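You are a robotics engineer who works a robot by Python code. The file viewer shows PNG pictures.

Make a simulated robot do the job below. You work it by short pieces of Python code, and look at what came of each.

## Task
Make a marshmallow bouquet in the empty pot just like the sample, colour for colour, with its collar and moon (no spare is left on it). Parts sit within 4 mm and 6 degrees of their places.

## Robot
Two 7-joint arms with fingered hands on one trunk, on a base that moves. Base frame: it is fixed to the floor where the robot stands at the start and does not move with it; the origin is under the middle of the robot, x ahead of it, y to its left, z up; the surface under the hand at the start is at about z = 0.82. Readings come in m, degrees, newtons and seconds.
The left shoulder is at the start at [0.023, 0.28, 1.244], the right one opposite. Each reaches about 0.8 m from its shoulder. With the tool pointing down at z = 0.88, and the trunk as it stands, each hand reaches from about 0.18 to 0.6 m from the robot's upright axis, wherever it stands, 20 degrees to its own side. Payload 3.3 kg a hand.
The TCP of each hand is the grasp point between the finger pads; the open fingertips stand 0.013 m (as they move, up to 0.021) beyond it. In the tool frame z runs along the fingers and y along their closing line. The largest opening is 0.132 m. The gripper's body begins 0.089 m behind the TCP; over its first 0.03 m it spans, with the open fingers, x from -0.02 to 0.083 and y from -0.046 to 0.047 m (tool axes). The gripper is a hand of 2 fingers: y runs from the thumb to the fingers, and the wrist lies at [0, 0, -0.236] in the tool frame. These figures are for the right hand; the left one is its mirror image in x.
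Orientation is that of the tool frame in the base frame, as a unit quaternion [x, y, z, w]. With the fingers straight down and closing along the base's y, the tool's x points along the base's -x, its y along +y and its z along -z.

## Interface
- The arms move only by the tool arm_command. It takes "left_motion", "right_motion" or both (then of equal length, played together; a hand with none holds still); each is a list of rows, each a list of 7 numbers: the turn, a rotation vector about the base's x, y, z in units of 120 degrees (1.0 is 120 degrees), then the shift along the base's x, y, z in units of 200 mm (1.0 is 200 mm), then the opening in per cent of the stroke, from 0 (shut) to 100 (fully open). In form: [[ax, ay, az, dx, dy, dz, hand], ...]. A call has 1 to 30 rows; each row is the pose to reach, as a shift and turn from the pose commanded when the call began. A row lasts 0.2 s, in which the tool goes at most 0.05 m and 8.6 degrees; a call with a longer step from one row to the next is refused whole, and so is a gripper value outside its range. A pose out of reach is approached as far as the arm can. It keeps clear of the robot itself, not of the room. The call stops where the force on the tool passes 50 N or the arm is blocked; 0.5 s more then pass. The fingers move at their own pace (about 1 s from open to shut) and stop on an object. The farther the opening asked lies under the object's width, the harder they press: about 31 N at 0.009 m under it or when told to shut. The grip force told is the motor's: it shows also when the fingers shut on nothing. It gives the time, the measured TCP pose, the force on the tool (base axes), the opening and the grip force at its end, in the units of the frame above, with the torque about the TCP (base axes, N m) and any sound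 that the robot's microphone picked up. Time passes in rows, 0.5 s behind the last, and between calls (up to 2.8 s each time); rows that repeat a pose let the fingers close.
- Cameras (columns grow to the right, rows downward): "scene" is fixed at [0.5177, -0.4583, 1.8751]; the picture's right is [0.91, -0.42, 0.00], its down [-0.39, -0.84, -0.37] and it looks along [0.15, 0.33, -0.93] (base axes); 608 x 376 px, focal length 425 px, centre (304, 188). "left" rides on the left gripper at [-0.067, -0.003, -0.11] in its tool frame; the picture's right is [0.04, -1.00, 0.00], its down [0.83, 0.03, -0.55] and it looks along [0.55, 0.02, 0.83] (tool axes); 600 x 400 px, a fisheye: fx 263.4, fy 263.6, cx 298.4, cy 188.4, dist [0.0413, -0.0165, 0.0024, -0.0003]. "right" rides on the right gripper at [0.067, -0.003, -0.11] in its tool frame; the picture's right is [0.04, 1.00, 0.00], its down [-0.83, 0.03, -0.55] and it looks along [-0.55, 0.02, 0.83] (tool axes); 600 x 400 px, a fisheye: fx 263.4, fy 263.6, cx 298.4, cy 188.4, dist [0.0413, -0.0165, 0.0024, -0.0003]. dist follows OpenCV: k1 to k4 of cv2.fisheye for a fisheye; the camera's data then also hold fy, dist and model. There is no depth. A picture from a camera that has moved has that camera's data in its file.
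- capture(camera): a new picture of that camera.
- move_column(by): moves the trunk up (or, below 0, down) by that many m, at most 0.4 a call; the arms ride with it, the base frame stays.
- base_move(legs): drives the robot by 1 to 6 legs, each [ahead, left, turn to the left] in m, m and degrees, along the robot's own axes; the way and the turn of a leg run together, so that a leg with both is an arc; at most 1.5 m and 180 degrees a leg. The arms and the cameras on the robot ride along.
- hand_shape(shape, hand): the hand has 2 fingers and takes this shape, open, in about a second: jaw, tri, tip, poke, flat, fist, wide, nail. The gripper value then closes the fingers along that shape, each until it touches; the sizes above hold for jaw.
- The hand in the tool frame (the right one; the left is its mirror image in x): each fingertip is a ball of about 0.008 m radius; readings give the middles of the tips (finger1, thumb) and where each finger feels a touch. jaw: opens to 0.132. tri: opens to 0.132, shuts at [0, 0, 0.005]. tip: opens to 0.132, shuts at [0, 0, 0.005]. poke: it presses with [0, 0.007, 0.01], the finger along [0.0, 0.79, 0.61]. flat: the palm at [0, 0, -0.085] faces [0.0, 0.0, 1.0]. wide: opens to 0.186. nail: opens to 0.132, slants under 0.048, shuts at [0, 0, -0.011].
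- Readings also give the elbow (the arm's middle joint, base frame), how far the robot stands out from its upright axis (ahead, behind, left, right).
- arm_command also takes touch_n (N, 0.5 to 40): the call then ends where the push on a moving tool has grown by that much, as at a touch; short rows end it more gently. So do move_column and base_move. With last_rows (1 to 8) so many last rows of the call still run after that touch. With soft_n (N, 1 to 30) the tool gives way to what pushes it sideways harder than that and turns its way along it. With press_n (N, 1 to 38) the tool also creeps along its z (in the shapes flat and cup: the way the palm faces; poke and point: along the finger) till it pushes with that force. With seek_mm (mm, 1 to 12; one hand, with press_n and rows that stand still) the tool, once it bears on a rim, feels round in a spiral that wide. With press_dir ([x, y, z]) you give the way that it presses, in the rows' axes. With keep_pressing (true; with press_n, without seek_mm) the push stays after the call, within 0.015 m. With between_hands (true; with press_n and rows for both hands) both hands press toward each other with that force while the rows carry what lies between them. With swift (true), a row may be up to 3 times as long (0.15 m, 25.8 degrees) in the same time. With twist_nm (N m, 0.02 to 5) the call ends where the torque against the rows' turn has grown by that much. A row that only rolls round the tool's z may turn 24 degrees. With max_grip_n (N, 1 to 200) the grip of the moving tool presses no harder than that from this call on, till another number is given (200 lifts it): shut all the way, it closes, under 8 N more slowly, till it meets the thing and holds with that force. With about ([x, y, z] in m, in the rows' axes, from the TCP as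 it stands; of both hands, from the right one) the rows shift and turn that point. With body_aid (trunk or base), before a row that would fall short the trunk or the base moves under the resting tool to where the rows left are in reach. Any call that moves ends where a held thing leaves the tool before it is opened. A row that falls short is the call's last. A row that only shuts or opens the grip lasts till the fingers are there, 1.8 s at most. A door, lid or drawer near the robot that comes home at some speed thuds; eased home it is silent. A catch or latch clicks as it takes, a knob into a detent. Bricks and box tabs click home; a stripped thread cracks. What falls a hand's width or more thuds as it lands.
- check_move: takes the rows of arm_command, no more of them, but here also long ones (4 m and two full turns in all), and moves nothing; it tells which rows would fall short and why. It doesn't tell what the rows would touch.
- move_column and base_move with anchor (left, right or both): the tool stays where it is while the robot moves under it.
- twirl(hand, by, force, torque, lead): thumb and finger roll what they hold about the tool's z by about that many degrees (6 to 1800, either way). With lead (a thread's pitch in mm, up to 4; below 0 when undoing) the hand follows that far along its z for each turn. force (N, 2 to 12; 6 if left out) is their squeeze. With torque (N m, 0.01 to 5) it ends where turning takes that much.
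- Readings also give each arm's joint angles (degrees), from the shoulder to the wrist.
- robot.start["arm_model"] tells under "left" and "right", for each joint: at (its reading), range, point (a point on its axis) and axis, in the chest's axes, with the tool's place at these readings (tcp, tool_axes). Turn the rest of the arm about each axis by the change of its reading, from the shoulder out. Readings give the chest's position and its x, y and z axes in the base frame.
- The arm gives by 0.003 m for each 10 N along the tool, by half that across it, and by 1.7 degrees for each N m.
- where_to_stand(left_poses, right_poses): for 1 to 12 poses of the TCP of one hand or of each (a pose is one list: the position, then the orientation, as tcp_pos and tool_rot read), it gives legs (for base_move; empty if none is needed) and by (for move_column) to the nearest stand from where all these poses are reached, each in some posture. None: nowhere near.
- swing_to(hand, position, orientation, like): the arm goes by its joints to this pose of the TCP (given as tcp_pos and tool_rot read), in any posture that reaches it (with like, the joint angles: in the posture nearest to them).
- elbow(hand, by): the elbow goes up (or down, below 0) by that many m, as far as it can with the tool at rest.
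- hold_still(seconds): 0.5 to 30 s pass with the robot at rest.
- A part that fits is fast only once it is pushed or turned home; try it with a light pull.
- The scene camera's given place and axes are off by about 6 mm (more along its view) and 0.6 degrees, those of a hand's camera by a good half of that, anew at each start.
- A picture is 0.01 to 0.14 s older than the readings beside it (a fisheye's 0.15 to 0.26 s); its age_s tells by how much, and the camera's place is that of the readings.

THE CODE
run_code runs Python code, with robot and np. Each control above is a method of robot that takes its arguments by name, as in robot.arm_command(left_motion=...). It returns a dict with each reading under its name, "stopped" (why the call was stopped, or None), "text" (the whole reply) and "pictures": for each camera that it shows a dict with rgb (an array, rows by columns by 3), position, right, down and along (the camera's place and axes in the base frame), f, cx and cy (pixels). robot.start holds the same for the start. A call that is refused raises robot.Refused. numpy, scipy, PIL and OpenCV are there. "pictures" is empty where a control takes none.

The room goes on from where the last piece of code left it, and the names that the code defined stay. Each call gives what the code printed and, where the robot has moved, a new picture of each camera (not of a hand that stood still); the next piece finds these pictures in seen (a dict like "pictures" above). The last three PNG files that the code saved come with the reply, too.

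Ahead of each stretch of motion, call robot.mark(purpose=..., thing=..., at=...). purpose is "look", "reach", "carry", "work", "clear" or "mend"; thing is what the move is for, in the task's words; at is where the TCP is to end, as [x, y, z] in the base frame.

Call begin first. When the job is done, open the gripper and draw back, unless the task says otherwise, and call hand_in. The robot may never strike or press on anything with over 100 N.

Request:
begin()

```text
The code runs in /workdir/runs/start0.
t: 0.0
left_tcp_pos: [0.4392, 0.1927, 1.0854]
left_tool_rot: [0.001, 1.0, 0.0, -0.001]
left_contact_force: [-0.5, 0.1, 0.3]
left_wrist_torque: [0.0, -0.02, 0.03]
left_opening: 0.1317
left_gripper_force: 0.1
left_shape: jaw
left_fingertips: [[-0.0005, 0.0745, 0.0048], [-0.0004, -0.0752, 0.0044]]
left_joint angles: [122.6, 14.6, -111.5, 79.2, -83.7, 32.2, -119.4]
left_elbow: [0.2764, 0.3285, 1.3874]
right_tcp_pos: [0.3696, -0.1782, 1.1461]
right_tool_rot: [0.0, 1.0, 0.001, 0.001]
right_contact_force: [-1.1, 0.1, 0.2]
right_wrist_torque: [0.01, 0.01, 0.01]
right_opening: 0.1318
right_gripper_force: 0.0
right_shape: jaw
right_fingertips: [[-0.0003, 0.0742, 0.0043], [-0.0005, -0.0729, 0.0059]]
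right_joint angles: [137.3, 17.8, -110.6, 98.2, -79.6, 42.5, 76.2]
right_elbow: [0.227, -0.3431, 1.4403]
trunk travel left (down, up): [-0.525, 0.236]
robot x, y, heading: [0.0023, 0.0009, -0.1]
stands out: [0.531, 0.28, 0.4, 0.408]
chest position: [0.0071, -0.0002, 1.243]
chest axes: [[0.9998, 0.0, -0.0186], [0.0, 1.0, 0.0], [0.0186, 0.0, 0.9998]]
at 0 s; pictures: scene, right, left
```

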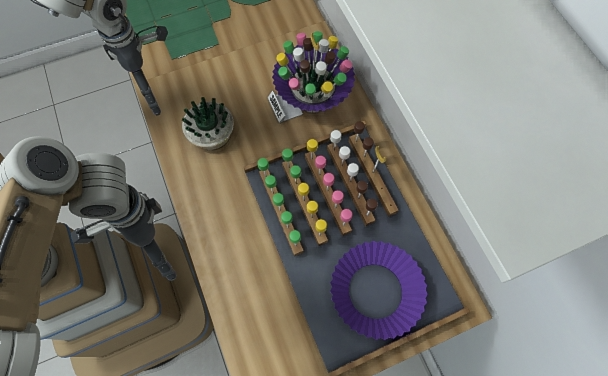

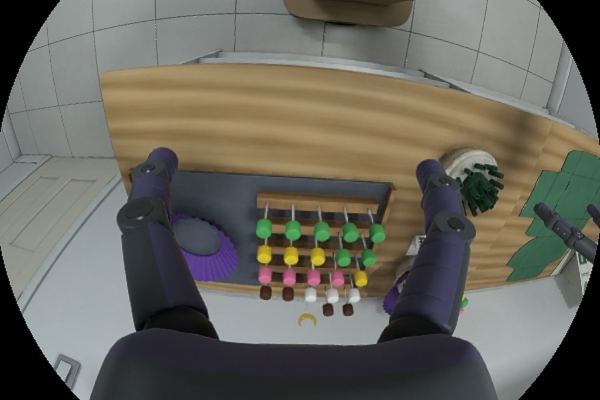

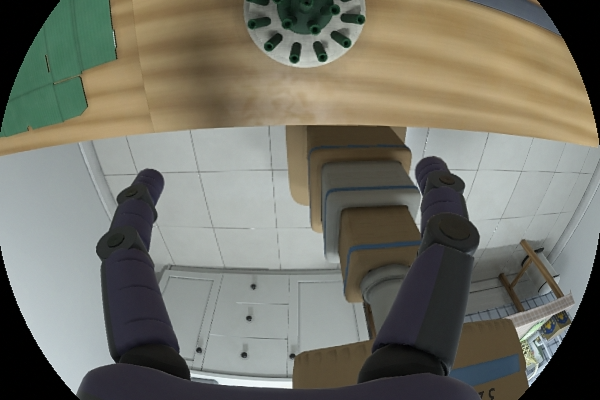

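```python
from PIL import Image
import cv2, json
S=robot.start
print(S.keys())
for k,v in S['pictures'].items():
    print(k,{a:(b if a!='rgb' else b.shape) for a,b in v.items()})
print(S['arm_model'])
def crop(p,box,s,name):
    im=Image.fromarray(p['rgb']).crop(box)
    im=im.resize((int(im.width*s),int(im.height*s)),Image.LANCZOS); im.save(name)
P=S['pictures']
crop(P['scene'],(255,15,375,135),8,'a.png')
crop(P['scene'],(165,80,255,170),8,'b.png')
crop(P['scene'],(235,105,475,365),4,'c.png')
```

```text
dict_keys(['stopped', 'text', 't', 'left_tcp_pos', 'left_tool_rot', 'left_contact_force', 'left_wrist_torque', 'left_opening', 'left_gripper_force', 'left_shape', 'left_fingertips', 'left_joint angles', 'left_elbow', 'right_tcp_pos', 'right_tool_rot', 'right_contact_force', 'right_wrist_torque', 'right_opening', 'right_gripper_force', 'right_shape', 'right_fingertips', 'right_joint angles', 'right_elbow', 'trunk travel left (down, up)', 'robot x, y, heading', 'stands out', 'chest position', 'chest axes', 'pictures', 'arm_model'])
scene {'position': array([ 0.5177, -0.4583,  1.8751]), 'right': array([ 0.9063, -0.4226,  0.    ]), 'down': array([-0.3934, -0.8436, -0.3654]), 'along': array([ 0.1544,  0.3312, -0.9308]), 'f': 425.4, 'cx': 304.0, 'cy': 188.0, 'age_s': 0.03, 'rgb': (376, 608, 3)}
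right {'position': array([ 0.3022, -0.1816,  1.2558]), 'right': array([-4.010e-02,  9.992e-01,  4.000e-04]), 'down': array([0.8332, 0.0332, 0.5519]), 'along': array([ 0.5515,  0.0226, -0.8339]), 'f': 263.4, 'cx': 298.4, 'cy': 188.4, 'fy': 263.6, 'dist': array([ 0.0413, -0.0165,  0.0024, -0.0003]), 'model': 'fisheye', 'age_s': 0.164, 'rgb': (400, 600, 3)}
left {'position': array([0.5055, 0.1895, 1.1955]), 'right': array([-0.04  , -0.9992, -0.0017]), 'down': array([-0.8322,  0.0324,  0.5535]), 'along': array([-0.5531,  0.0236, -0.8328]), 'f': 263.4, 'cx': 298.4, 'cy': 188.4, 'fy': 263.6, 'dist': array([ 0.0413, -0.0165,  0.0024, -0.0003]), 'model': 'fisheye', 'age_s': 0.172, 'rgb': (400, 600, 3)}
{'left': {'at': [122.58, 14.58, -111.53, 79.25, -83.75, 32.22, -119.41], 'range': [[-66.0, 170.0], [-23.0, 147.0], [-147.0, 147.0], [2.0, 144.0], [-84.0, 84.0], [-115.0, 115.0], [-172.0, 172.0]], 'point': [[0.015, 0.2142, 0.0009], [0.015, 0.2802, 0.0009], [0.0861, 0.3022, 0.0467], [0.2631, 0.3281, 0.1484], [0.3907, 0.174, 0.148], [0.4248, 0.1925, 0.0889], [0.426, 0.1925, 0.0339]], 'axis': [[0.0, -1.0, 0.0], [-0.5418, 0.0, 0.8405], [-0.8135, -0.2517, -0.5243], [0.4263, 0.3552, -0.8319], [-0.7253, -0.4153, -0.549], [-0.4909, 0.8712, -0.0105], [-0.0216, -0.0001, 0.9998]], 'slides': [False, False, False, False, False, False, False], 'tcp': [0.4299, 0.1926, -0.1474], 'tool_axes': [[-0.9998, 0.0001, -0.0216], [0.0001, 1.0, 0.0001], [0.0216, 0.0001, -0.9998]]}, 'right': {'at': [137.31, 17.85, -110.57, 98.24, -79.57, 42.5, 76.22], 'range': [[-66.0, 170.0], [-23.0, 147.0], [-147.0, 147.0], [2.0, 144.0], [-84.0, 84.0], [-115.0, 115.0], [-172.0, 172.0]], 'point': [[0.015, -0.2141, 0.0009], [0.015, -0.2802, 0.0009], [0.0712, -0.307, 0.0623], [0.215, -0.3442, 0.2047], [0.3054, -0.1658, 0.1993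], [0.3529, -0.1772, 0.1482], [0.3541, -0.1773, 0.0932]], 'axis': [[0.0, -1.0, 0.0], [0.7377, 0.0, -0.6751], [0.6426, -0.3064, 0.7022], [-0.618, 0.3345, 0.7115], [0.7009, -0.1755, 0.6913], [0.2383, 0.9712, 0.0049], [0.022, -0.0003, -0.9998]], 'slides': [False, False, False, False, False, False, False], 'tcp': [0.3581, -0.1773, -0.0881], 'tool_axes': [[-0.9998, 0.0001, -0.022], [0.0001, 1.0, -0.0003], [0.022, -0.0003, -0.9998]]}}
at 0 s; pictures: a.png, b.png, c.png
```

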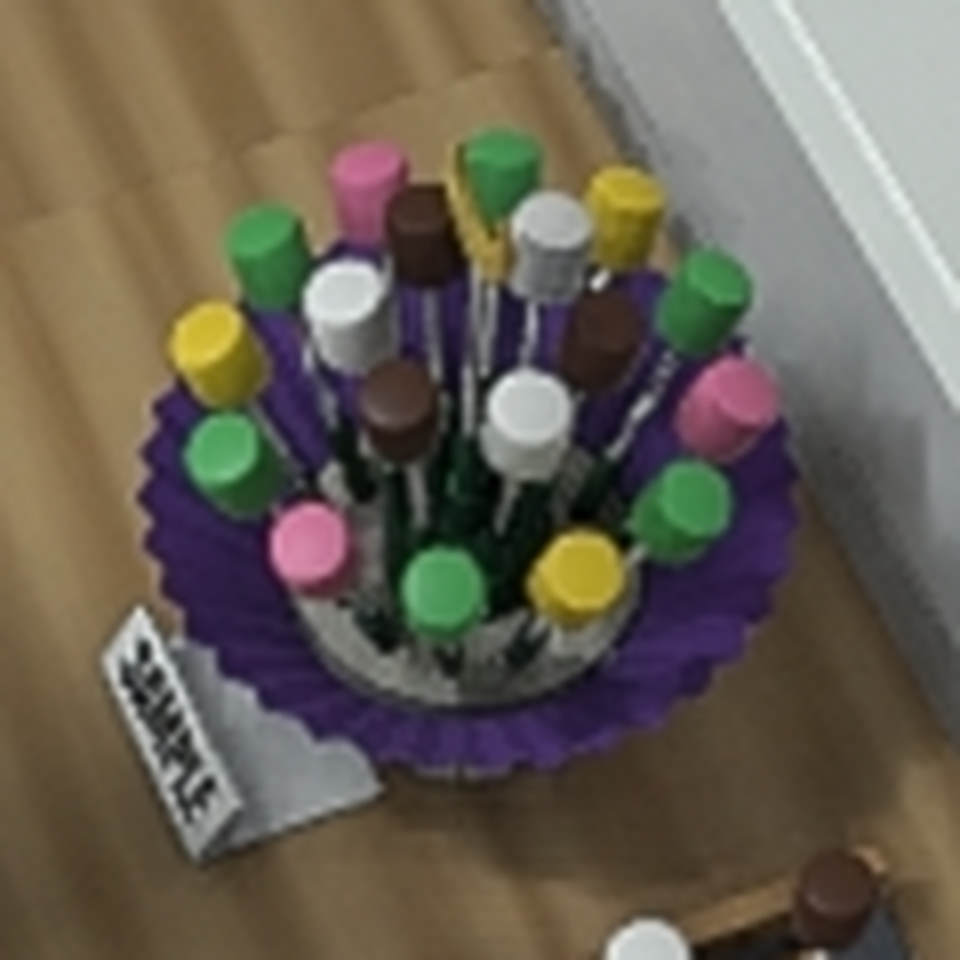

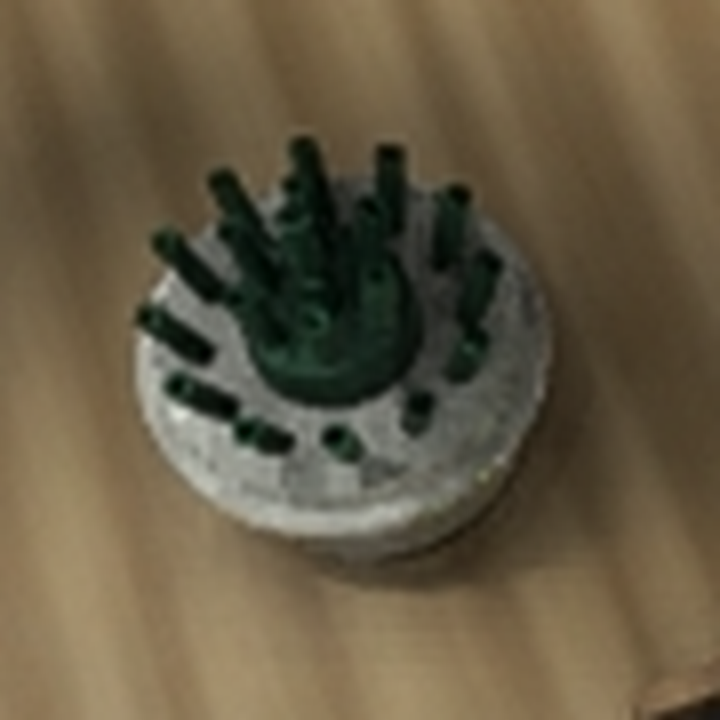

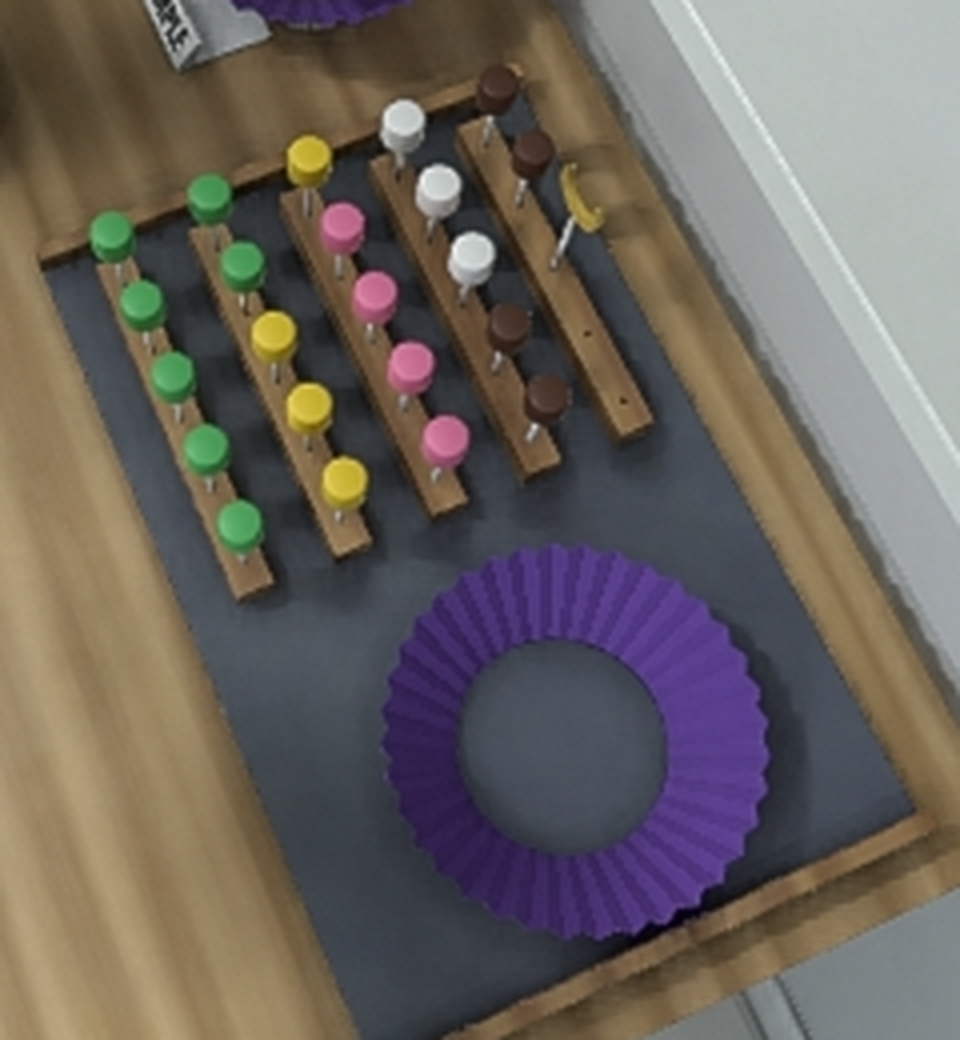

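```python
crop(P['left'],(230,0,380,80),7,'a.png')
crop(P['right'],(420,130,530,240),8,'b.png')
crop(P['right'],(150,165,480,340),4,'c.png')
```

```text
at 0 s; pictures: a.png, b.png, c.png
```

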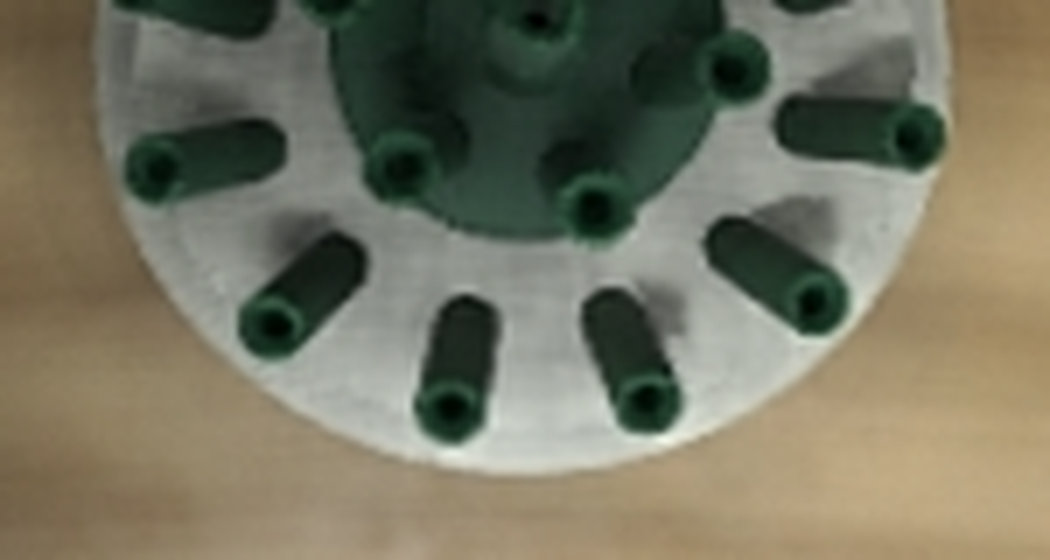

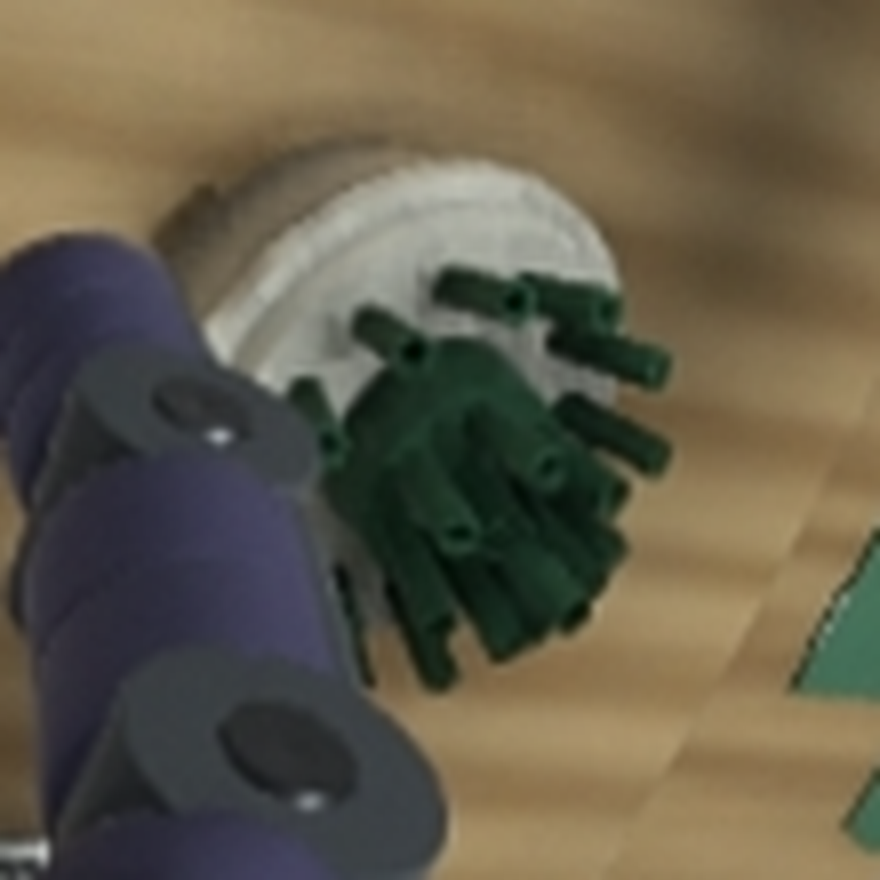

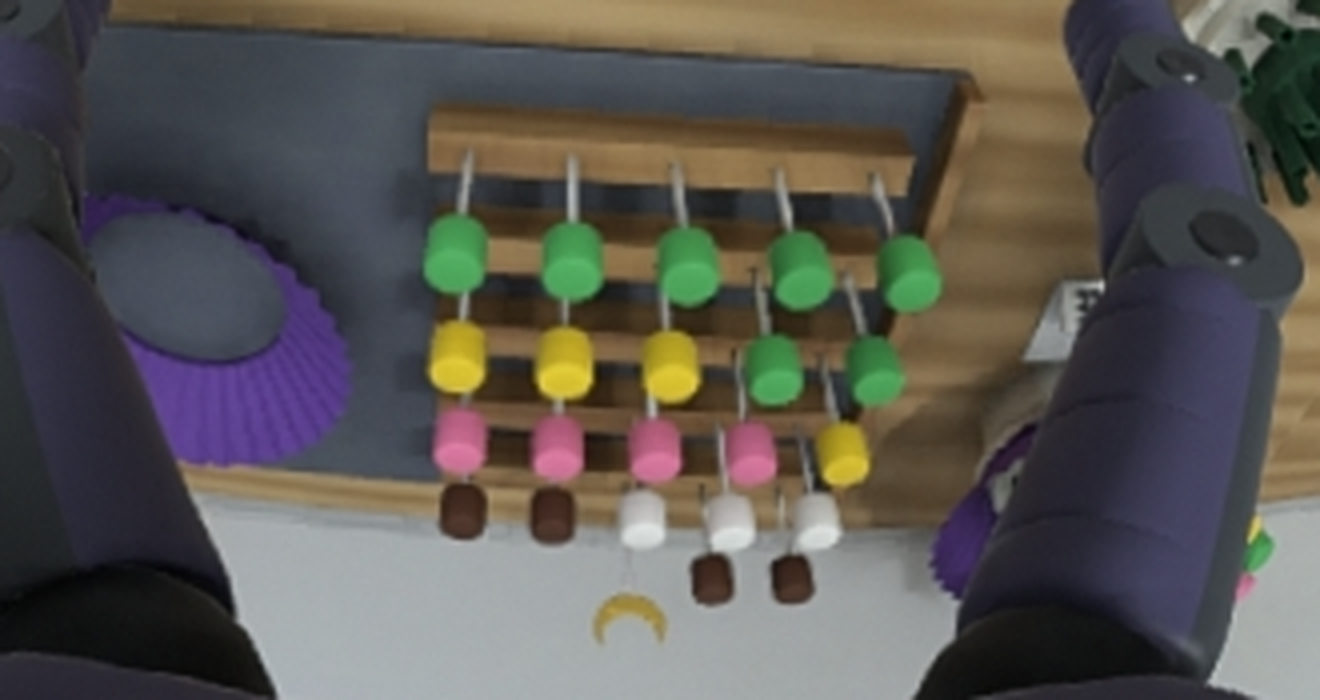

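```python
import time
from scipy.spatial.transform import Rotation as Rot
from scipy.optimize import least_squares
np.set_printoptions(precision=4,suppress=True,linewidth=160)
def camR(p): 
    M=np.array([p['right'],p['down'],p['along']],float).T
    u,s,vt=np.linalg.svd(M); return u@vt
def proj(p,X):
    X=np.atleast_2d(X); c=(X-np.array(p['position']))@camR(p)
    if p.get('model')=='fisheye':
        r=np.hypot(c[:,0],c[:,1]); th=np.arctan2(r,c[:,2]); k=p['dist']
        td=th*(1+k[0]*th**2+k[1]*th**4+k[2]*th**6+k[3]*th**8)
        s=td/np.maximum(r,1e-12)
        return np.c_[p['f']*c[:,0]*s+p['cx'],p['fy']*c[:,1]*s+p['cy']]
    return np.c_[p['f']*c[:,0]/c[:,2]+p['cx'],p['f']*c[:,1]/c[:,2]+p['cy']]
def ray(p,uv):
    uv=np.atleast_2d(np.array(uv,float))
    x=(uv[:,0]-p['cx'])/p['f']; y=(uv[:,1]-p['cy'])/p.get('fy',p['f'])
    if p.get('model')=='fisheye':
        td=np.hypot(x,y); k=p['dist']; th=td.copy()
        for _ in range(20):
            f=th*(1+k[0]*th**2+k[1]*th**4+k[2]*th**6+k[3]*th**8)-td
            d=1+3*k[0]*th**2+5*k[1]*th**4+7*k[2]*th**6+9*k[3]*th**8
            th-=f/d
        s=np.sin(th)/np.maximum(td,1e-12); c=np.c_[x*s,y*s,np.cos(th)]
    else:
        c=np.c_[x,y,np.ones_like(x)]; c/=np.linalg.norm(c,axis=1)[:,None]
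    return c@camR(p).T
def onz(p,uv,z):
    d=ray(p,uv); o=np.array(p['position']); return o+d*((z-o[2])/d[:,2])[:,None]
def tri(obs):
    A=np.zeros((3,3));b=np.zeros(3)
    for p,uv in obs:
        d=ray(p,uv)[0]; M=np.eye(3)-np.outer(d,d); A+=M; b+=M@np.array(p['position'])
    X=np.linalg.solve(A,b)
    return X,[np.round(proj(p,X)[0]-np.array(uv),1) for p,uv in obs]
def c2(u,v,box,s): return (box[0]+u/s-0.5,box[1]+v/s-0.5)
sc=[[(239,525),(206,450),(173,377),(142,305),(111,237)],[(345,483),(309,408),(274,337),(242,266),(209,199)],[(445,441),(411,368),(375,297),(342,228),(309,161)],[(546,399),(508,328),(472,259),(438,191),(403,126)],[None,None,None,(532,154),(496,90)]]
rc=[[(456,254),(573,261),(689,266),(802,270),(909,274)],[(458,357),(565,363),(671,367),(775,370),(875,371)],[(460,441),(558,447),(655,451),(751,453),(843,454)],[(464,511),(553,515),(642,519),(731,521),(817,520)],[None,None,None,(712,579),(792,579)]]
for i in range(5):
    for j in range(5):
        if sc[i][j]: print(i,j,*tri([(P['scene'],c2(*sc[i][j],(235,105),4)),(P['right'],c2(*rc[i][j],(150,165),4))]))
print('moon',tri([(P['scene'],c2(578,205,(235,105),4)),(P['right'],c2(630,602,(150,165),4))]))
print('hole',tri([(P['scene'],c2(246,560,(235,105),4)),(P['right'],c2(468,153,(150,165),4))]))
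# pot outer tubes
print('tube',tri([(P['left'],c2(450,407,(230,0),7)),(P['right'],c2(603,308,(420,130),8))]))
print('tube',tri([(P['left'],c2(648,400,(230,0),7)),(P['right'],c2(515,300,(420,130),8))]))
print('tube',tri([(P['left'],c2(815,302,(230,0),7)),(P['right'],c2(413,350,(420,130),8))]))
print('tube',tri([(P['left'],c2(273,325,(230,0),7)),(P['right'],c2(655,368,(420,130),8))]))
print('tube',tri([(P['left'],c2(648,400,(230,0),7)),(P['right'],c2(603,308,(420,130),8))]))
print('tube',tri([(P['left'],c2(815,302,(230,0),7)),(P['right'],c2(515,300,(420,130),8))]))
print('tube',tri([(P['left'],c2(913,135,(230,0),7)),(P['right'],c2(413,350,(420,130),8))]))
print('tube',tri([(P['left'],c2(450,407,(230,0),7)),(P['right'],c2(655,368,(420,130),8))]))
print('ctr',tri([(P['left'],c2(537,20,(230,0),7)),(P['scene'],c2(293,215,(165,80),8))]))
```

```text
0 0 [ 0.6025 -0.2236  0.9299] [array([-0. ,  2.2]), array([2.6, 1.6])]
0 1 [ 0.6043 -0.1745  0.9292] [array([0.2, 2.1]), array([2.5, 1.4])]
0 2 [ 0.6056 -0.1252  0.9287] [array([0.4, 2.1]), array([2.6, 1.2])]
0 3 [ 0.6078 -0.0752  0.9276] [array([0.6, 2.1]), array([2.8, 1.1])]
0 4 [ 0.6089 -0.0263  0.9281] [array([0.8, 2. ]), array([2.9, 0.9])]
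1 0 [ 0.6689 -0.2261  0.9276] [array([0.1, 2.1]), array([2.3, 1.3])]
1 1 [ 0.6699 -0.1763  0.9278] [array([0.3, 2.1]), array([2.4, 1.2])]
1 2 [ 0.6706 -0.1272  0.9279] [array([0.4, 2. ]), array([2.4, 1.1])]
1 3 [ 0.673  -0.0771  0.927 ] [array([0.6, 2.1]), array([2.6, 1. ])]
1 4 [ 0.6738 -0.0277  0.9271] [array([0.8, 2. ]), array([2.6, 0.8])]
2 0 [ 0.7329 -0.228   0.9273] [array([0.2, 2.2]), array([2.2, 1.2])]
2 1 [ 0.736  -0.1787  0.9261] [array([0.3, 2. ]), array([2.2, 1.1])]
2 2 [ 0.737  -0.1291  0.9265] [array([0.5, 2.1]), array([2.3, 1. ])]
2 3 [ 0.7395 -0.0792  0.9255] [array([0.6, 2. ]), array([2.3, 0.9])]
2 4 [ 0.7412 -0.0295  0.9256] [array([0.8, 2. ]), array([2.5, 0.8])]
3 0 [ 0.7994 -0.2294  0.9251] [array([0.2, 2.1]), array([2., 1.])]
3 1 [ 0.8005 -0.1802  0.9246] [array([0.4, 2.1]), array([2.1, 1. ])]
3 2 [ 0.802  -0.1311  0.9249] [array([0.5, 2. ]), array([2.1, 0.9])]
3 3 [ 0.8047 -0.081   0.9243] [array([0.6, 1.9]), array([2.1, 0.8])]
3 4 [ 0.8058 -0.0311  0.9238] [array([0.8, 1.9]), array([2.1, 0.7])]
4 3 [ 0.8695 -0.0834  0.9242] [array([0.7, 2.1]), array([2.1, 0.8])]
4 4 [ 0.8704 -0.0339  0.9248] [array([0.8, 2.1]), array([2.1, 0.8])]
moon (array([ 0.8724, -0.1325,  0.9391]), [array([0.6, 2.5]), array([2.4, 1. ])])
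hole (array([ 0.6041, -0.2262,  0.8565]), [array([-0.1,  1.9]), array([2. , 1.3])])
tube (array([0.4789, 0.1952, 0.8948]), [array([ 0.9, -1.6]), array([ 0.7, -0.7])])
tube (array([0.4788, 0.1646, 0.896 ]), [array([ 0.7, -1.2]), array([ 0.6, -0.6])])
tube (array([0.4939, 0.1389, 0.8965]), [array([ 0.4, -0.7]), array([ 0.3, -0.4])])
tube (array([0.4937, 0.2218, 0.8945]), [array([ 0.9, -1.8]), array([ 0.8, -0.7])])
tube (array([0.4746, 0.1694, 0.9159]), [array([-2.3,  4.5]), array([-1.9,  2.1])])
tube (array([0.4836, 0.1463, 0.9096]), [array([-4.7,  9.4]), array([-3.8,  4.9])])
tube (array([0.5067, 0.1311, 0.9002]), [array([-5.8, 11.8]), array([-4.3,  6.6])])
tube (array([0.481 , 0.1947, 0.9187]), [array([ 0.9, -1.6]), array([ 0.7, -0.7])])
ctr (array([0.5306, 0.182 , 0.9496]), [array([0.3, 1.5]), array([ 0.5, -0.3])])
at 0 s; pictures: none, as the robot has not moved
```

```python
so=[(370,190),(503,175),(625,215),(705,302),(730,407),(683,512),(578,580),(443,592),(312,548),(233,465),(218,355),(268,257)]
sol='PGYGPGYGPGYG'
si=[(422,233),(550,245),(602,340),(527,424),(398,410),(350,315)]
sil='BWBWBW'
so=np.array([c2(*u,(255,15),8) for u in so]); si=np.array([c2(*u,(255,15),8) for u in si])
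def ring(c,r,z,ph,n,sg=-1):
    a=np.radians(ph+sg*np.arange(n)*360/n); return np.c_[c[0]+r*np.cos(a),c[1]+r*np.sin(a),np.full(n,z)]
for zo in (0.95,0.97,0.99):
    def f(x): return np.r_[(proj(P['scene'],ring(x[:2],x[2],zo,x[3],12))-so).ravel(),(proj(P['scene'],ring(x[:2],x[4],x[5],x[6],6))-si).ravel()]
    r=least_squares(f,[0.78,0.17,0.09,90,0.04,1.0,90]); print(zo,r.x,np.std(r.fun))
po=np.array([c2(*u,(165,80),8) for u in [(303,147),(390,153),(457,195),(487,265),(473,342),(420,403),(337,440),(248,433),(180,386),(150,318),(167,242),(222,180)]])
def f(x): return (proj(P['scene'],ring(x[:2],x[2],0.895,x[3],12))-po).ravel()
r=least_squares(f,[0.53,0.17,0.06,90]); print(r.x,np.std(r.fun))
# collar
ci=np.array([c2(*u,(235,105),4) for u in [(560,640),(668,745),(565,856),(458,745),(490,668),(637,670),(640,823),(490,826)]])
co=np.array([c2(*u,(235,105),4) for u in [(570,545),(768,740),(590,938),(383,745),(445,595),(705,597),(720,877),(440,880)]])
def circ(X):
    r=least_squares(lambda x:np.hypot(X[:,0]-x[0],X[:,1]-x[1])-x[2],[*X[:,:2].mean(0),0.05]); return r.x,np.std(r.fun)
for z in (0.826,): print('ci',z,circ(onz(P['scene'],ci,z)))
for z in (0.84,0.85,0.86,0.87,0.88): print('co',z,circ(onz(P['scene'],co,z)))
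print(onz(P['scene'],[(228,375),(140,80),(492,318),(330,40)],0.82))
print(onz(P['right'],[(100,72),(300,64),(500,100)],0.82))
print(onz(P['left'],[(0,155),(300,125),(590,143)],0.82))
print('base',onz(P['scene'],[(213,335),(175,230)],0.3),onz(P['right'],[(340,24)],0.3))
```

```text
0.95 [ 0.8453  0.1844  0.085  87.8125  0.0411  0.9768 88.2318] 0.22069213581128652
0.97 [ 0.8382  0.1705  0.0832 87.8125  0.0402  0.9962 88.2318] 0.22069213581118816
0.99 [ 0.8311  0.1566  0.0813 87.8125  0.0393  1.0156 88.2318] 0.22069213581663913
[ 0.5279  0.1883  0.0562 75.3766] 0.13818258040247744
ci 0.826 (array([ 0.735 , -0.4002,  0.0641]), np.float64(0.0012920378561586659))
co 0.84 (array([ 0.7422, -0.3981,  0.1156]), np.float64(0.0019744363447585372))
co 0.85 (array([ 0.74  , -0.3987,  0.1145]), np.float64(0.0019553615080784344))
co 0.86 (array([ 0.7378, -0.3993,  0.1134]), np.float64(0.0019362866713983188))
co 0.87 (array([ 0.7357, -0.3998,  0.1123]), np.float64(0.0019172118347181935))
co 0.88 (array([ 0.7335, -0.4004,  0.1111]), np.float64(0.0018981369980380707))
[[ 0.3433 -0.4236  0.82  ]
 [ 0.398   0.4334  0.82  ]
 [ 0.9577 -0.5731  0.82  ]
 [ 0.9728  0.3279  0.82  ]]
[[ 0.3428 -0.5538  0.82  ]
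 [ 0.3531 -0.1768  0.82  ]
 [ 0.3653  0.22    0.82  ]]
[[ 0.3918  0.979   0.82  ]
 [ 0.3699  0.1932  0.82  ]
 [ 0.361  -0.5145  0.82  ]]
base [[ 0.2564 -0.2645  0.3   ]
 [ 0.2583  0.1543  0.3   ]] [[ 0.2631 -0.042   0.3   ]]
at 0 s; pictures: none, as the robot has not moved
```

```python
dn=[0,1,0,0]
for nm,ps in dict(near=[[0.603,-0.224,0.93],[0.535,0.18,1.05]],mid=[[0.74,-0.228,0.93],[0.535,0.18,1.05]],far=[[0.872,-0.13,0.94],[0.872,-0.13,1.0],[0.535,0.18,1.05]],collar=[[0.62,-0.4,0.86]]).items():
    try:
        r=robot.where_to_stand(right_poses=[p+dn for p in ps]); print(nm,r['text'] if r else r)
    except Exception as e: print(nm,e)
print([m for m in dir(robot) if not m.startswith('_')])
```

```text
near legs: [[0.075, 0.075, 0.0], [0.0, 0.0, 30.0]]
by: 0.0
mid legs: [[0.075, 0.0, 0.0], [0.0, 0.0, 60.0]]
by: 0.0
far legs: [[0.075, -0.15, 0.0], [0.0, 0.0, 90.0]]
by: 0.0
collar legs: [[0.075, -0.075, 0.0], [0.0, 0.0, 15.0]]
by: -0.1
['Refused', 'start']
at 0 s; pictures: scene
```

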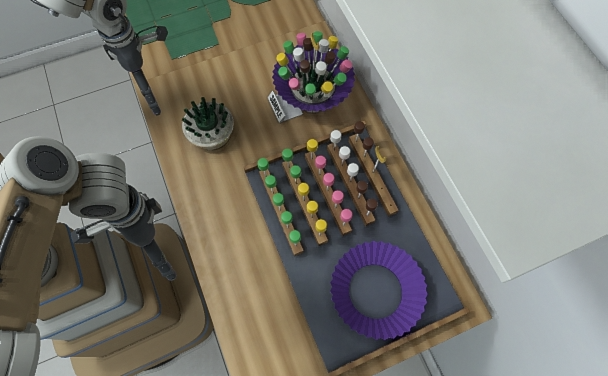

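```python
crop(P['scene'],(0,190,260,376),4,'a.png')
crop(P['right'],(150,0,560,120),3,'b.png')
crop(P['left'],(250,110,560,400),3,'c.png')
for z in (0.15,0.2,0.25,0.3,0.35):
    print(z,onz(P['right'],[(284,0),(292,16),(310,21),(350,24),(390,25),(407,20),(414,2)],z)[:,:2].round(3).tolist())
    print(z,onz(P['scene'],[(155,224),(170,226),(180,240),(210,315),(208,335),(195,350),(150,372)],z)[:,:2].round(3).tolist())
```

```text
0.15 [[0.172, -0.241], [0.237, -0.208], [0.254, -0.138], [0.253, 0.02], [0.234, 0.184], [0.2, 0.255], [0.117, 0.277]]
0.15 [[0.166, 0.273], [0.22, 0.238], [0.239, 0.163], [0.247, -0.172], [0.214, -0.238], [0.151, -0.268], [-0.027, -0.269]]
0.2 [[0.178, -0.239], [0.24, -0.207], [0.256, -0.14], [0.255, 0.011], [0.237, 0.167], [0.205, 0.235], [0.126, 0.256]]
0.2 [[0.176, 0.252], [0.229, 0.218], [0.247, 0.145], [0.255, -0.18], [0.223, -0.244], [0.161, -0.273], [-0.011, -0.275]]
0.25 [[0.184, -0.236], [0.243, -0.206], [0.258, -0.142], [0.257, 0.001], [0.24, 0.151], [0.209, 0.215], [0.134, 0.235]]
0.25 [[0.186, 0.231], [0.237, 0.198], [0.255, 0.127], [0.263, -0.188], [0.232, -0.251], [0.172, -0.279], [0.005, -0.28]]
0.3 [[0.19, -0.233], [0.246, -0.205], [0.26, -0.144], [0.26, -0.008], [0.243, 0.134], [0.214, 0.195], [0.142, 0.215]]
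0.3 [[0.196, 0.21], [0.246, 0.178], [0.263, 0.109], [0.27, -0.197], [0.24, -0.257], [0.183, -0.284], [0.02, -0.286]]
0.35 [[0.196, -0.231], [0.249, -0.204], [0.263, -0.146], [0.262, -0.017], [0.247, 0.118], [0.219, 0.176], [0.151, 0.194]]
0.35 [[0.206, 0.188], [0.255, 0.157], [0.271, 0.091], [0.278, -0.205], [0.249, -0.263], [0.193, -0.29], [0.036, -0.291]]
at 0 s; pictures: a.png, b.png, c.png
```

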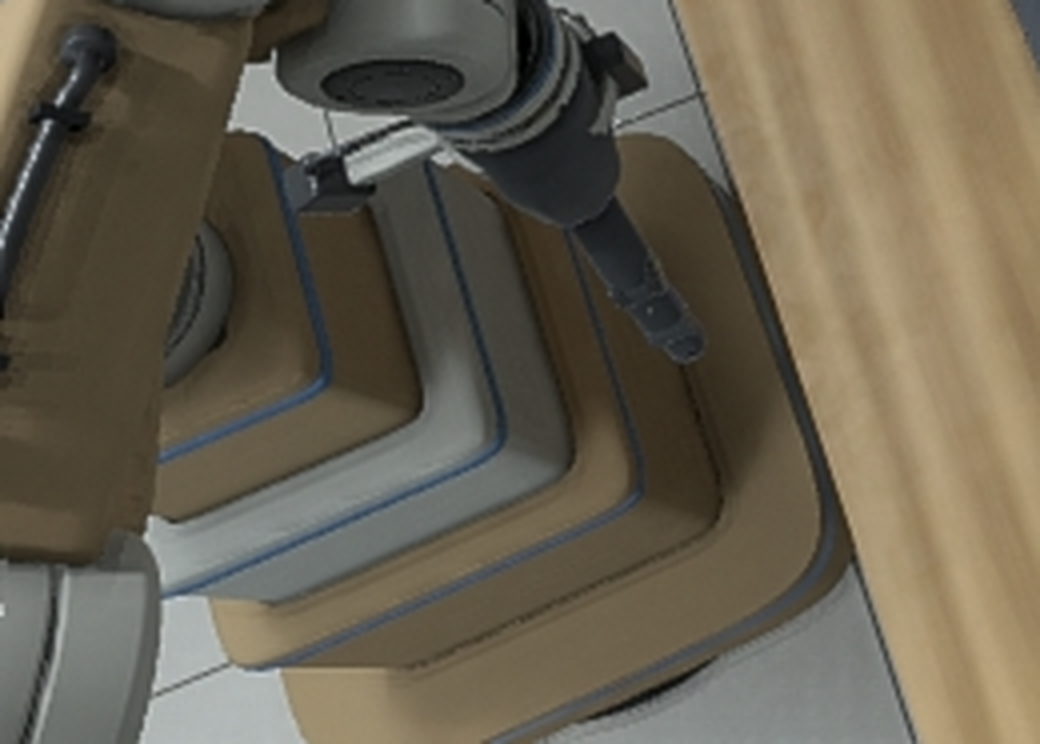

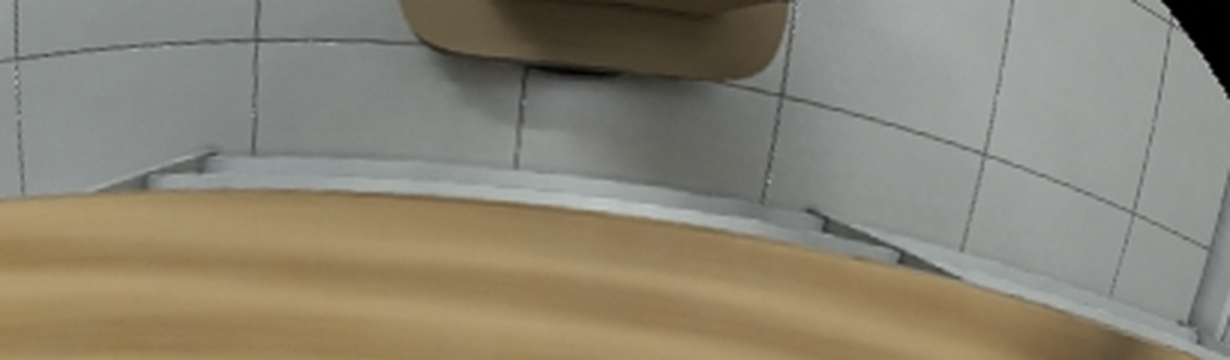

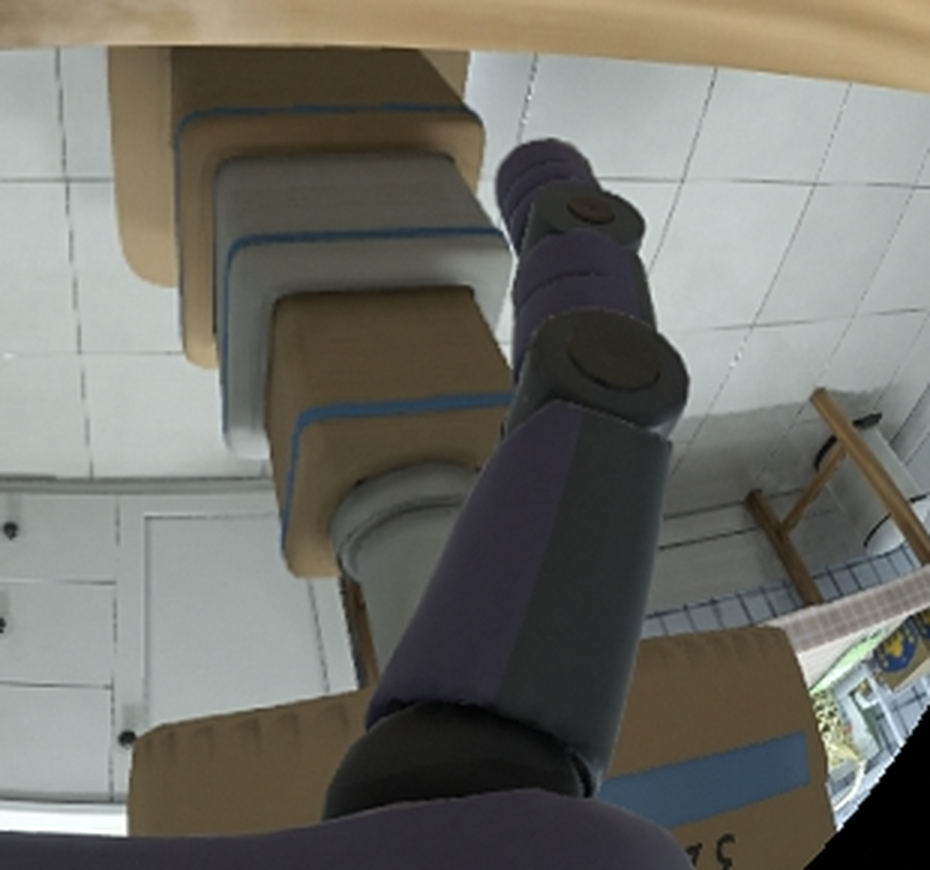

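```python
L=lambda u,v:(P['left'],c2(u,v,(230,0),7)); Rr=lambda u,v:(P['right'],c2(u,v,(420,130),8))
for a,b in [((470,320),(535,290)),((608,312),(455,285)),((733,243),(372,322)),((340,262),(565,342)),((260,145),(575,410)),((597,207),(547,466)),((737,67),(458,532)),((400,168),(612,497))]:
    print(tri([L(*a),Rr(*b)]))
rim=np.array([c2(*u,(230,0),7) for u in [(97,50),(130,225),(240,378),(400,460),(530,477),(700,440),(850,320),(935,170),(950,50)]])
for z in (0.87,0.88): print(z,circ(onz(P['left'],rim,z)))
AM=S['arm_model']
def rotm(ax,a):
    x,y,z=ax; K=np.array([[0,-z,y],[z,0,-x],[-y,x,0]]); return np.eye(3)+np.sin(a)*K+(1-np.cos(a))*K@K
class Arm:
    def __init__(s,m):
        s.q0=np.radians(m['at']); s.lo,s.hi=np.radians(m['range']).T
        s.p=np.array(m['point']); s.a=np.array(m['axis']); s.a/=np.linalg.norm(s.a,axis=1)[:,None]
        s.t=np.array(m['tcp']); s.R=Rot.from_matrix(np.array(m['tool_axes']).T).as_matrix()
    def fk(s,q):
        R=np.eye(3); t=np.zeros(3); ps=[];ax=[]
        for i in range(7):
            ps.append(R@s.p[i]+t); ax.append(R@s.a[i])
            Ri=rotm(s.a[i],q[i]-s.q0[i]); t=t+R@(s.p[i]-Ri@s.p[i]); R=R@Ri
        return R@s.t+t,R@s.R,np.array(ps),np.array(ax)
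    def ik(s,p,R,q,it=80,mg=np.radians(3),cen=0.05):
        q=np.array(q,float); mid=(s.lo+s.hi)/2; hw=(s.hi-s.lo)/2
        for k in range(it):
            t,Rc,ps,ax=s.fk(q)
            e=np.r_[p-t,0.25*Rot.from_matrix(R@Rc.T).as_rotvec()]
            J=np.r_[np.cross(ax,t-ps).T,0.25*ax.T]
            free=np.ones(7,bool)
            for _ in range(3):
                Jf=J*free; Ji=Jf.T@np.linalg.inv(Jf@Jf.T+1e-5*np.eye(6))
                g=-cen*((q-mid)/hw)**5*free*(k<it-12)*4
                dq=Ji@e+(np.eye(7)-Ji@Jf)@g
                bad=((q>=s.hi-mg-1e-9)&(dq>0))|((q<=s.lo+mg+1e-9)&(dq<0))
                if not (bad&free).any(): break
                free&=~bad
            m=np.abs(dq).max()
            if m>0.25: dq*=0.25/m
            q=np.clip(q+dq,s.lo+mg,s.hi-mg)
            if m<1e-4: break
        t,Rc,ps,ax=s.fk(q)
        return q,np.linalg.norm(p-t),np.degrees(np.linalg.norm(Rot.from_matrix(R@Rc.T).as_rotvec()))
AR=Arm(AM['right']); AL=Arm(AM['left'])
Rc0=np.array(S['chest axes']).T; 
t,R,ps,ax=AR.fk(np.radians(S['right_joint angles'])); print(Rc0@t+S['chest position'],Rc0@R)
print(AR.fk(np.zeros(7)))
```

```text
(array([0.4894, 0.1929, 0.8711]), [array([-0.1,  0.2]), array([-0.1,  0.1])])
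(array([0.4907, 0.1693, 0.8683]), [array([ 0.2, -0.4]), array([ 0.2, -0.2])])
(array([0.5025, 0.1481, 0.868 ]), [array([ 0.3, -0.5]), array([ 0.2, -0.2])])
(array([0.5022, 0.213 , 0.8692]), [array([ 0.7, -1.3]), array([ 0.6, -0.6])])
(array([0.5223, 0.2255, 0.8697]), [array([ 0.2, -0.5]), array([ 0.2, -0.2])])
(array([0.509 , 0.1732, 0.9184]), [array([ 0.6, -1.1]), array([ 0.4, -0.5])])
(array([0.5285, 0.1537, 0.9187]), [array([ 0.2, -0.3]), array([ 0.1, -0.1])])
(array([0.5163, 0.2001, 0.9179]), [array([ 0.9, -1.8]), array([ 0.7, -0.8])])
0.87 (array([0.5321, 0.1825, 0.0699]), np.float64(0.000489870105568171))
0.88 (array([0.5312, 0.1827, 0.0677]), np.float64(0.00047482033273965894))
[ 0.3636 -0.1776  1.1481] [[-1.      0.0004  0.0032]
 [ 0.0004  1.     -0.0012]
 [-0.0032 -0.0012 -1.    ]]
(array([ 0.0183, -0.28  , -0.7955]), array([[-0.0001,  1.    ,  0.0041],
       [ 1.    ,  0.0001,  0.    ],
       [ 0.    ,  0.0041, -1.    ]]), array([[ 0.015 , -0.2141,  0.0009],
       [ 0.015 , -0.2802,  0.0009],
       [ 0.0153, -0.2802, -0.0865],
       [ 0.0445, -0.2802, -0.2902],
       [ 0.017 , -0.2801, -0.4884],
       [ 0.0173, -0.2801, -0.5591],
       [ 0.0175, -0.28  , -0.6141]]), array([[ 0.    , -1.    ,  0.    ],
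       [-1.    ,  0.    , -0.004 ],
       [ 0.004 ,  0.0001, -1.    ],
       [ 0.    , -1.    , -0.0001],
       [-1.    , -0.    , -0.004 ],
       [ 0.0001, -1.    , -0.0001],
       [ 0.0041,  0.    , -1.    ]]))
at 0 s; pictures: none, as the robot has not moved
```

```python
def Rz(d): return rotm([0,0,1],np.radians(d))
def toolR(u,yaw):
    # tool z=-u ; tool x (camera side) at heading yaw when upright, then tilted by the shortest turn
    u=np.array(u,float); u/=np.linalg.norm(u)
    x=np.array([np.cos(np.radians(yaw)),np.sin(np.radians(yaw)),0]); z=np.array([0,0,-1.]); R0=np.c_[x,np.cross(z,x),z]
    ax=np.cross([0,0,1],u); n=np.linalg.norm(ax)
    return (rotm(ax/n,np.arctan2(n,u[2])) if n>1e-9 else np.eye(3))@R0
def udir(az,t): az,t=np.radians([az,t]); return np.array([np.sin(t)*np.cos(az),np.sin(t)*np.sin(az),np.cos(t)])
PC=np.array([0.532,0.182])
seeds=[np.radians(s) for s in ([137,18,-110,98,-79,42,76],[60,60,-60,80,-60,20,0],[30,70,-30,60,-70,-30,0],[90,40,-90,70,-70,0,0],[0,80,0,60,-70,-20,0])]
def reach(st,p,R,arm=AR,sd=seeds):
    x,y,h,dz=st; Rb=Rz(h); c=np.array([x,y,1.243+dz])+Rb@[0.007,0,0]; Rb=Rb@rotm([0,1,0],-0.015)
    best=None
    for s in sd:
        q,ep,er=arm.ik(Rb.T@(p-c),Rb.T@R,s,it=50)
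        if best is None or ep+er/200<best[1]+best[2]/200: best=(q,ep,er)
        if ep<5e-4 and er<0.3: break
    return best
def test(st,yaw=180):
    out=''
    for k in range(12):
        az=15.4+30*k; u=udir(az,25); top=np.r_[PC+0.058*udir(az,90)[:2],0.895]
        b=max((reach(st,top+d*u,toolR(u,yaw)) for d in (0.064,0.105)),key=lambda b:b[1])
        out+=' %d'%(b[1]*1000+b[2]*4)
    out+=' | rack'
    for p in [(0.603,-0.224),(0.609,-0.026),(0.733,-0.228),(0.80,-0.229),(0.806,-0.031),(0.872,-0.13),(0.87,-0.034)]:
        b=max((reach(st,np.r_[p,z],toolR([0,0,1],yaw)) for z in (0.93,1.05)),key=lambda b:b[1]); out+=' %d'%(b[1]*1000+b[2]*4)
    return out
t0=time.time()
for st in [(0.075,-0.15,90,0),(0.075,-0.15,90,-0.1),(0.075,-0.15,90,0.1),(0.075,-0.1,90,0),(0.075,-0.2,90,0),(0.05,-0.05,75,0),(0.05,-0.1,75,0)]:
    print(st,test(st,200),round(time.time()-t0))
```

```text
(0.075, -0.15, 90, 0)  33 72 77 54 6 0 0 71 69 0 0 7 | rack 96 0 0 0 0 0 0 3
(0.075, -0.15, 90, -0.1)  106 123 122 98 47 0 0 62 60 0 0 93 | rack 150 0 30 0 0 0 0 7
(0.075, -0.15, 90, 0.1)  33 129 124 61 0 0 0 27 26 0 0 0 | rack 0 0 0 0 0 0 0 10
(0.075, -0.1, 90, 0)  37 54 54 28 0 0 33 119 96 0 0 0 | rack 0 0 0 0 0 0 0 13
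(0.075, -0.2, 90, 0)  125 151 109 85 34 0 0 21 32 0 0 0 | rack 55 0 0 0 0 0 0 17
(0.05, -0.05, 75, 0)  38 67 66 35 0 0 9 88 60 0 0 0 | rack 32 0 0 0 0 0 0 20
(0.05, -0.1, 75, 0)  105 128 97 67 10 0 0 41 31 0 0 0 | rack 0 0 0 0 0 0 84 23
at 0 s; pictures: none, as the robot has not moved
```

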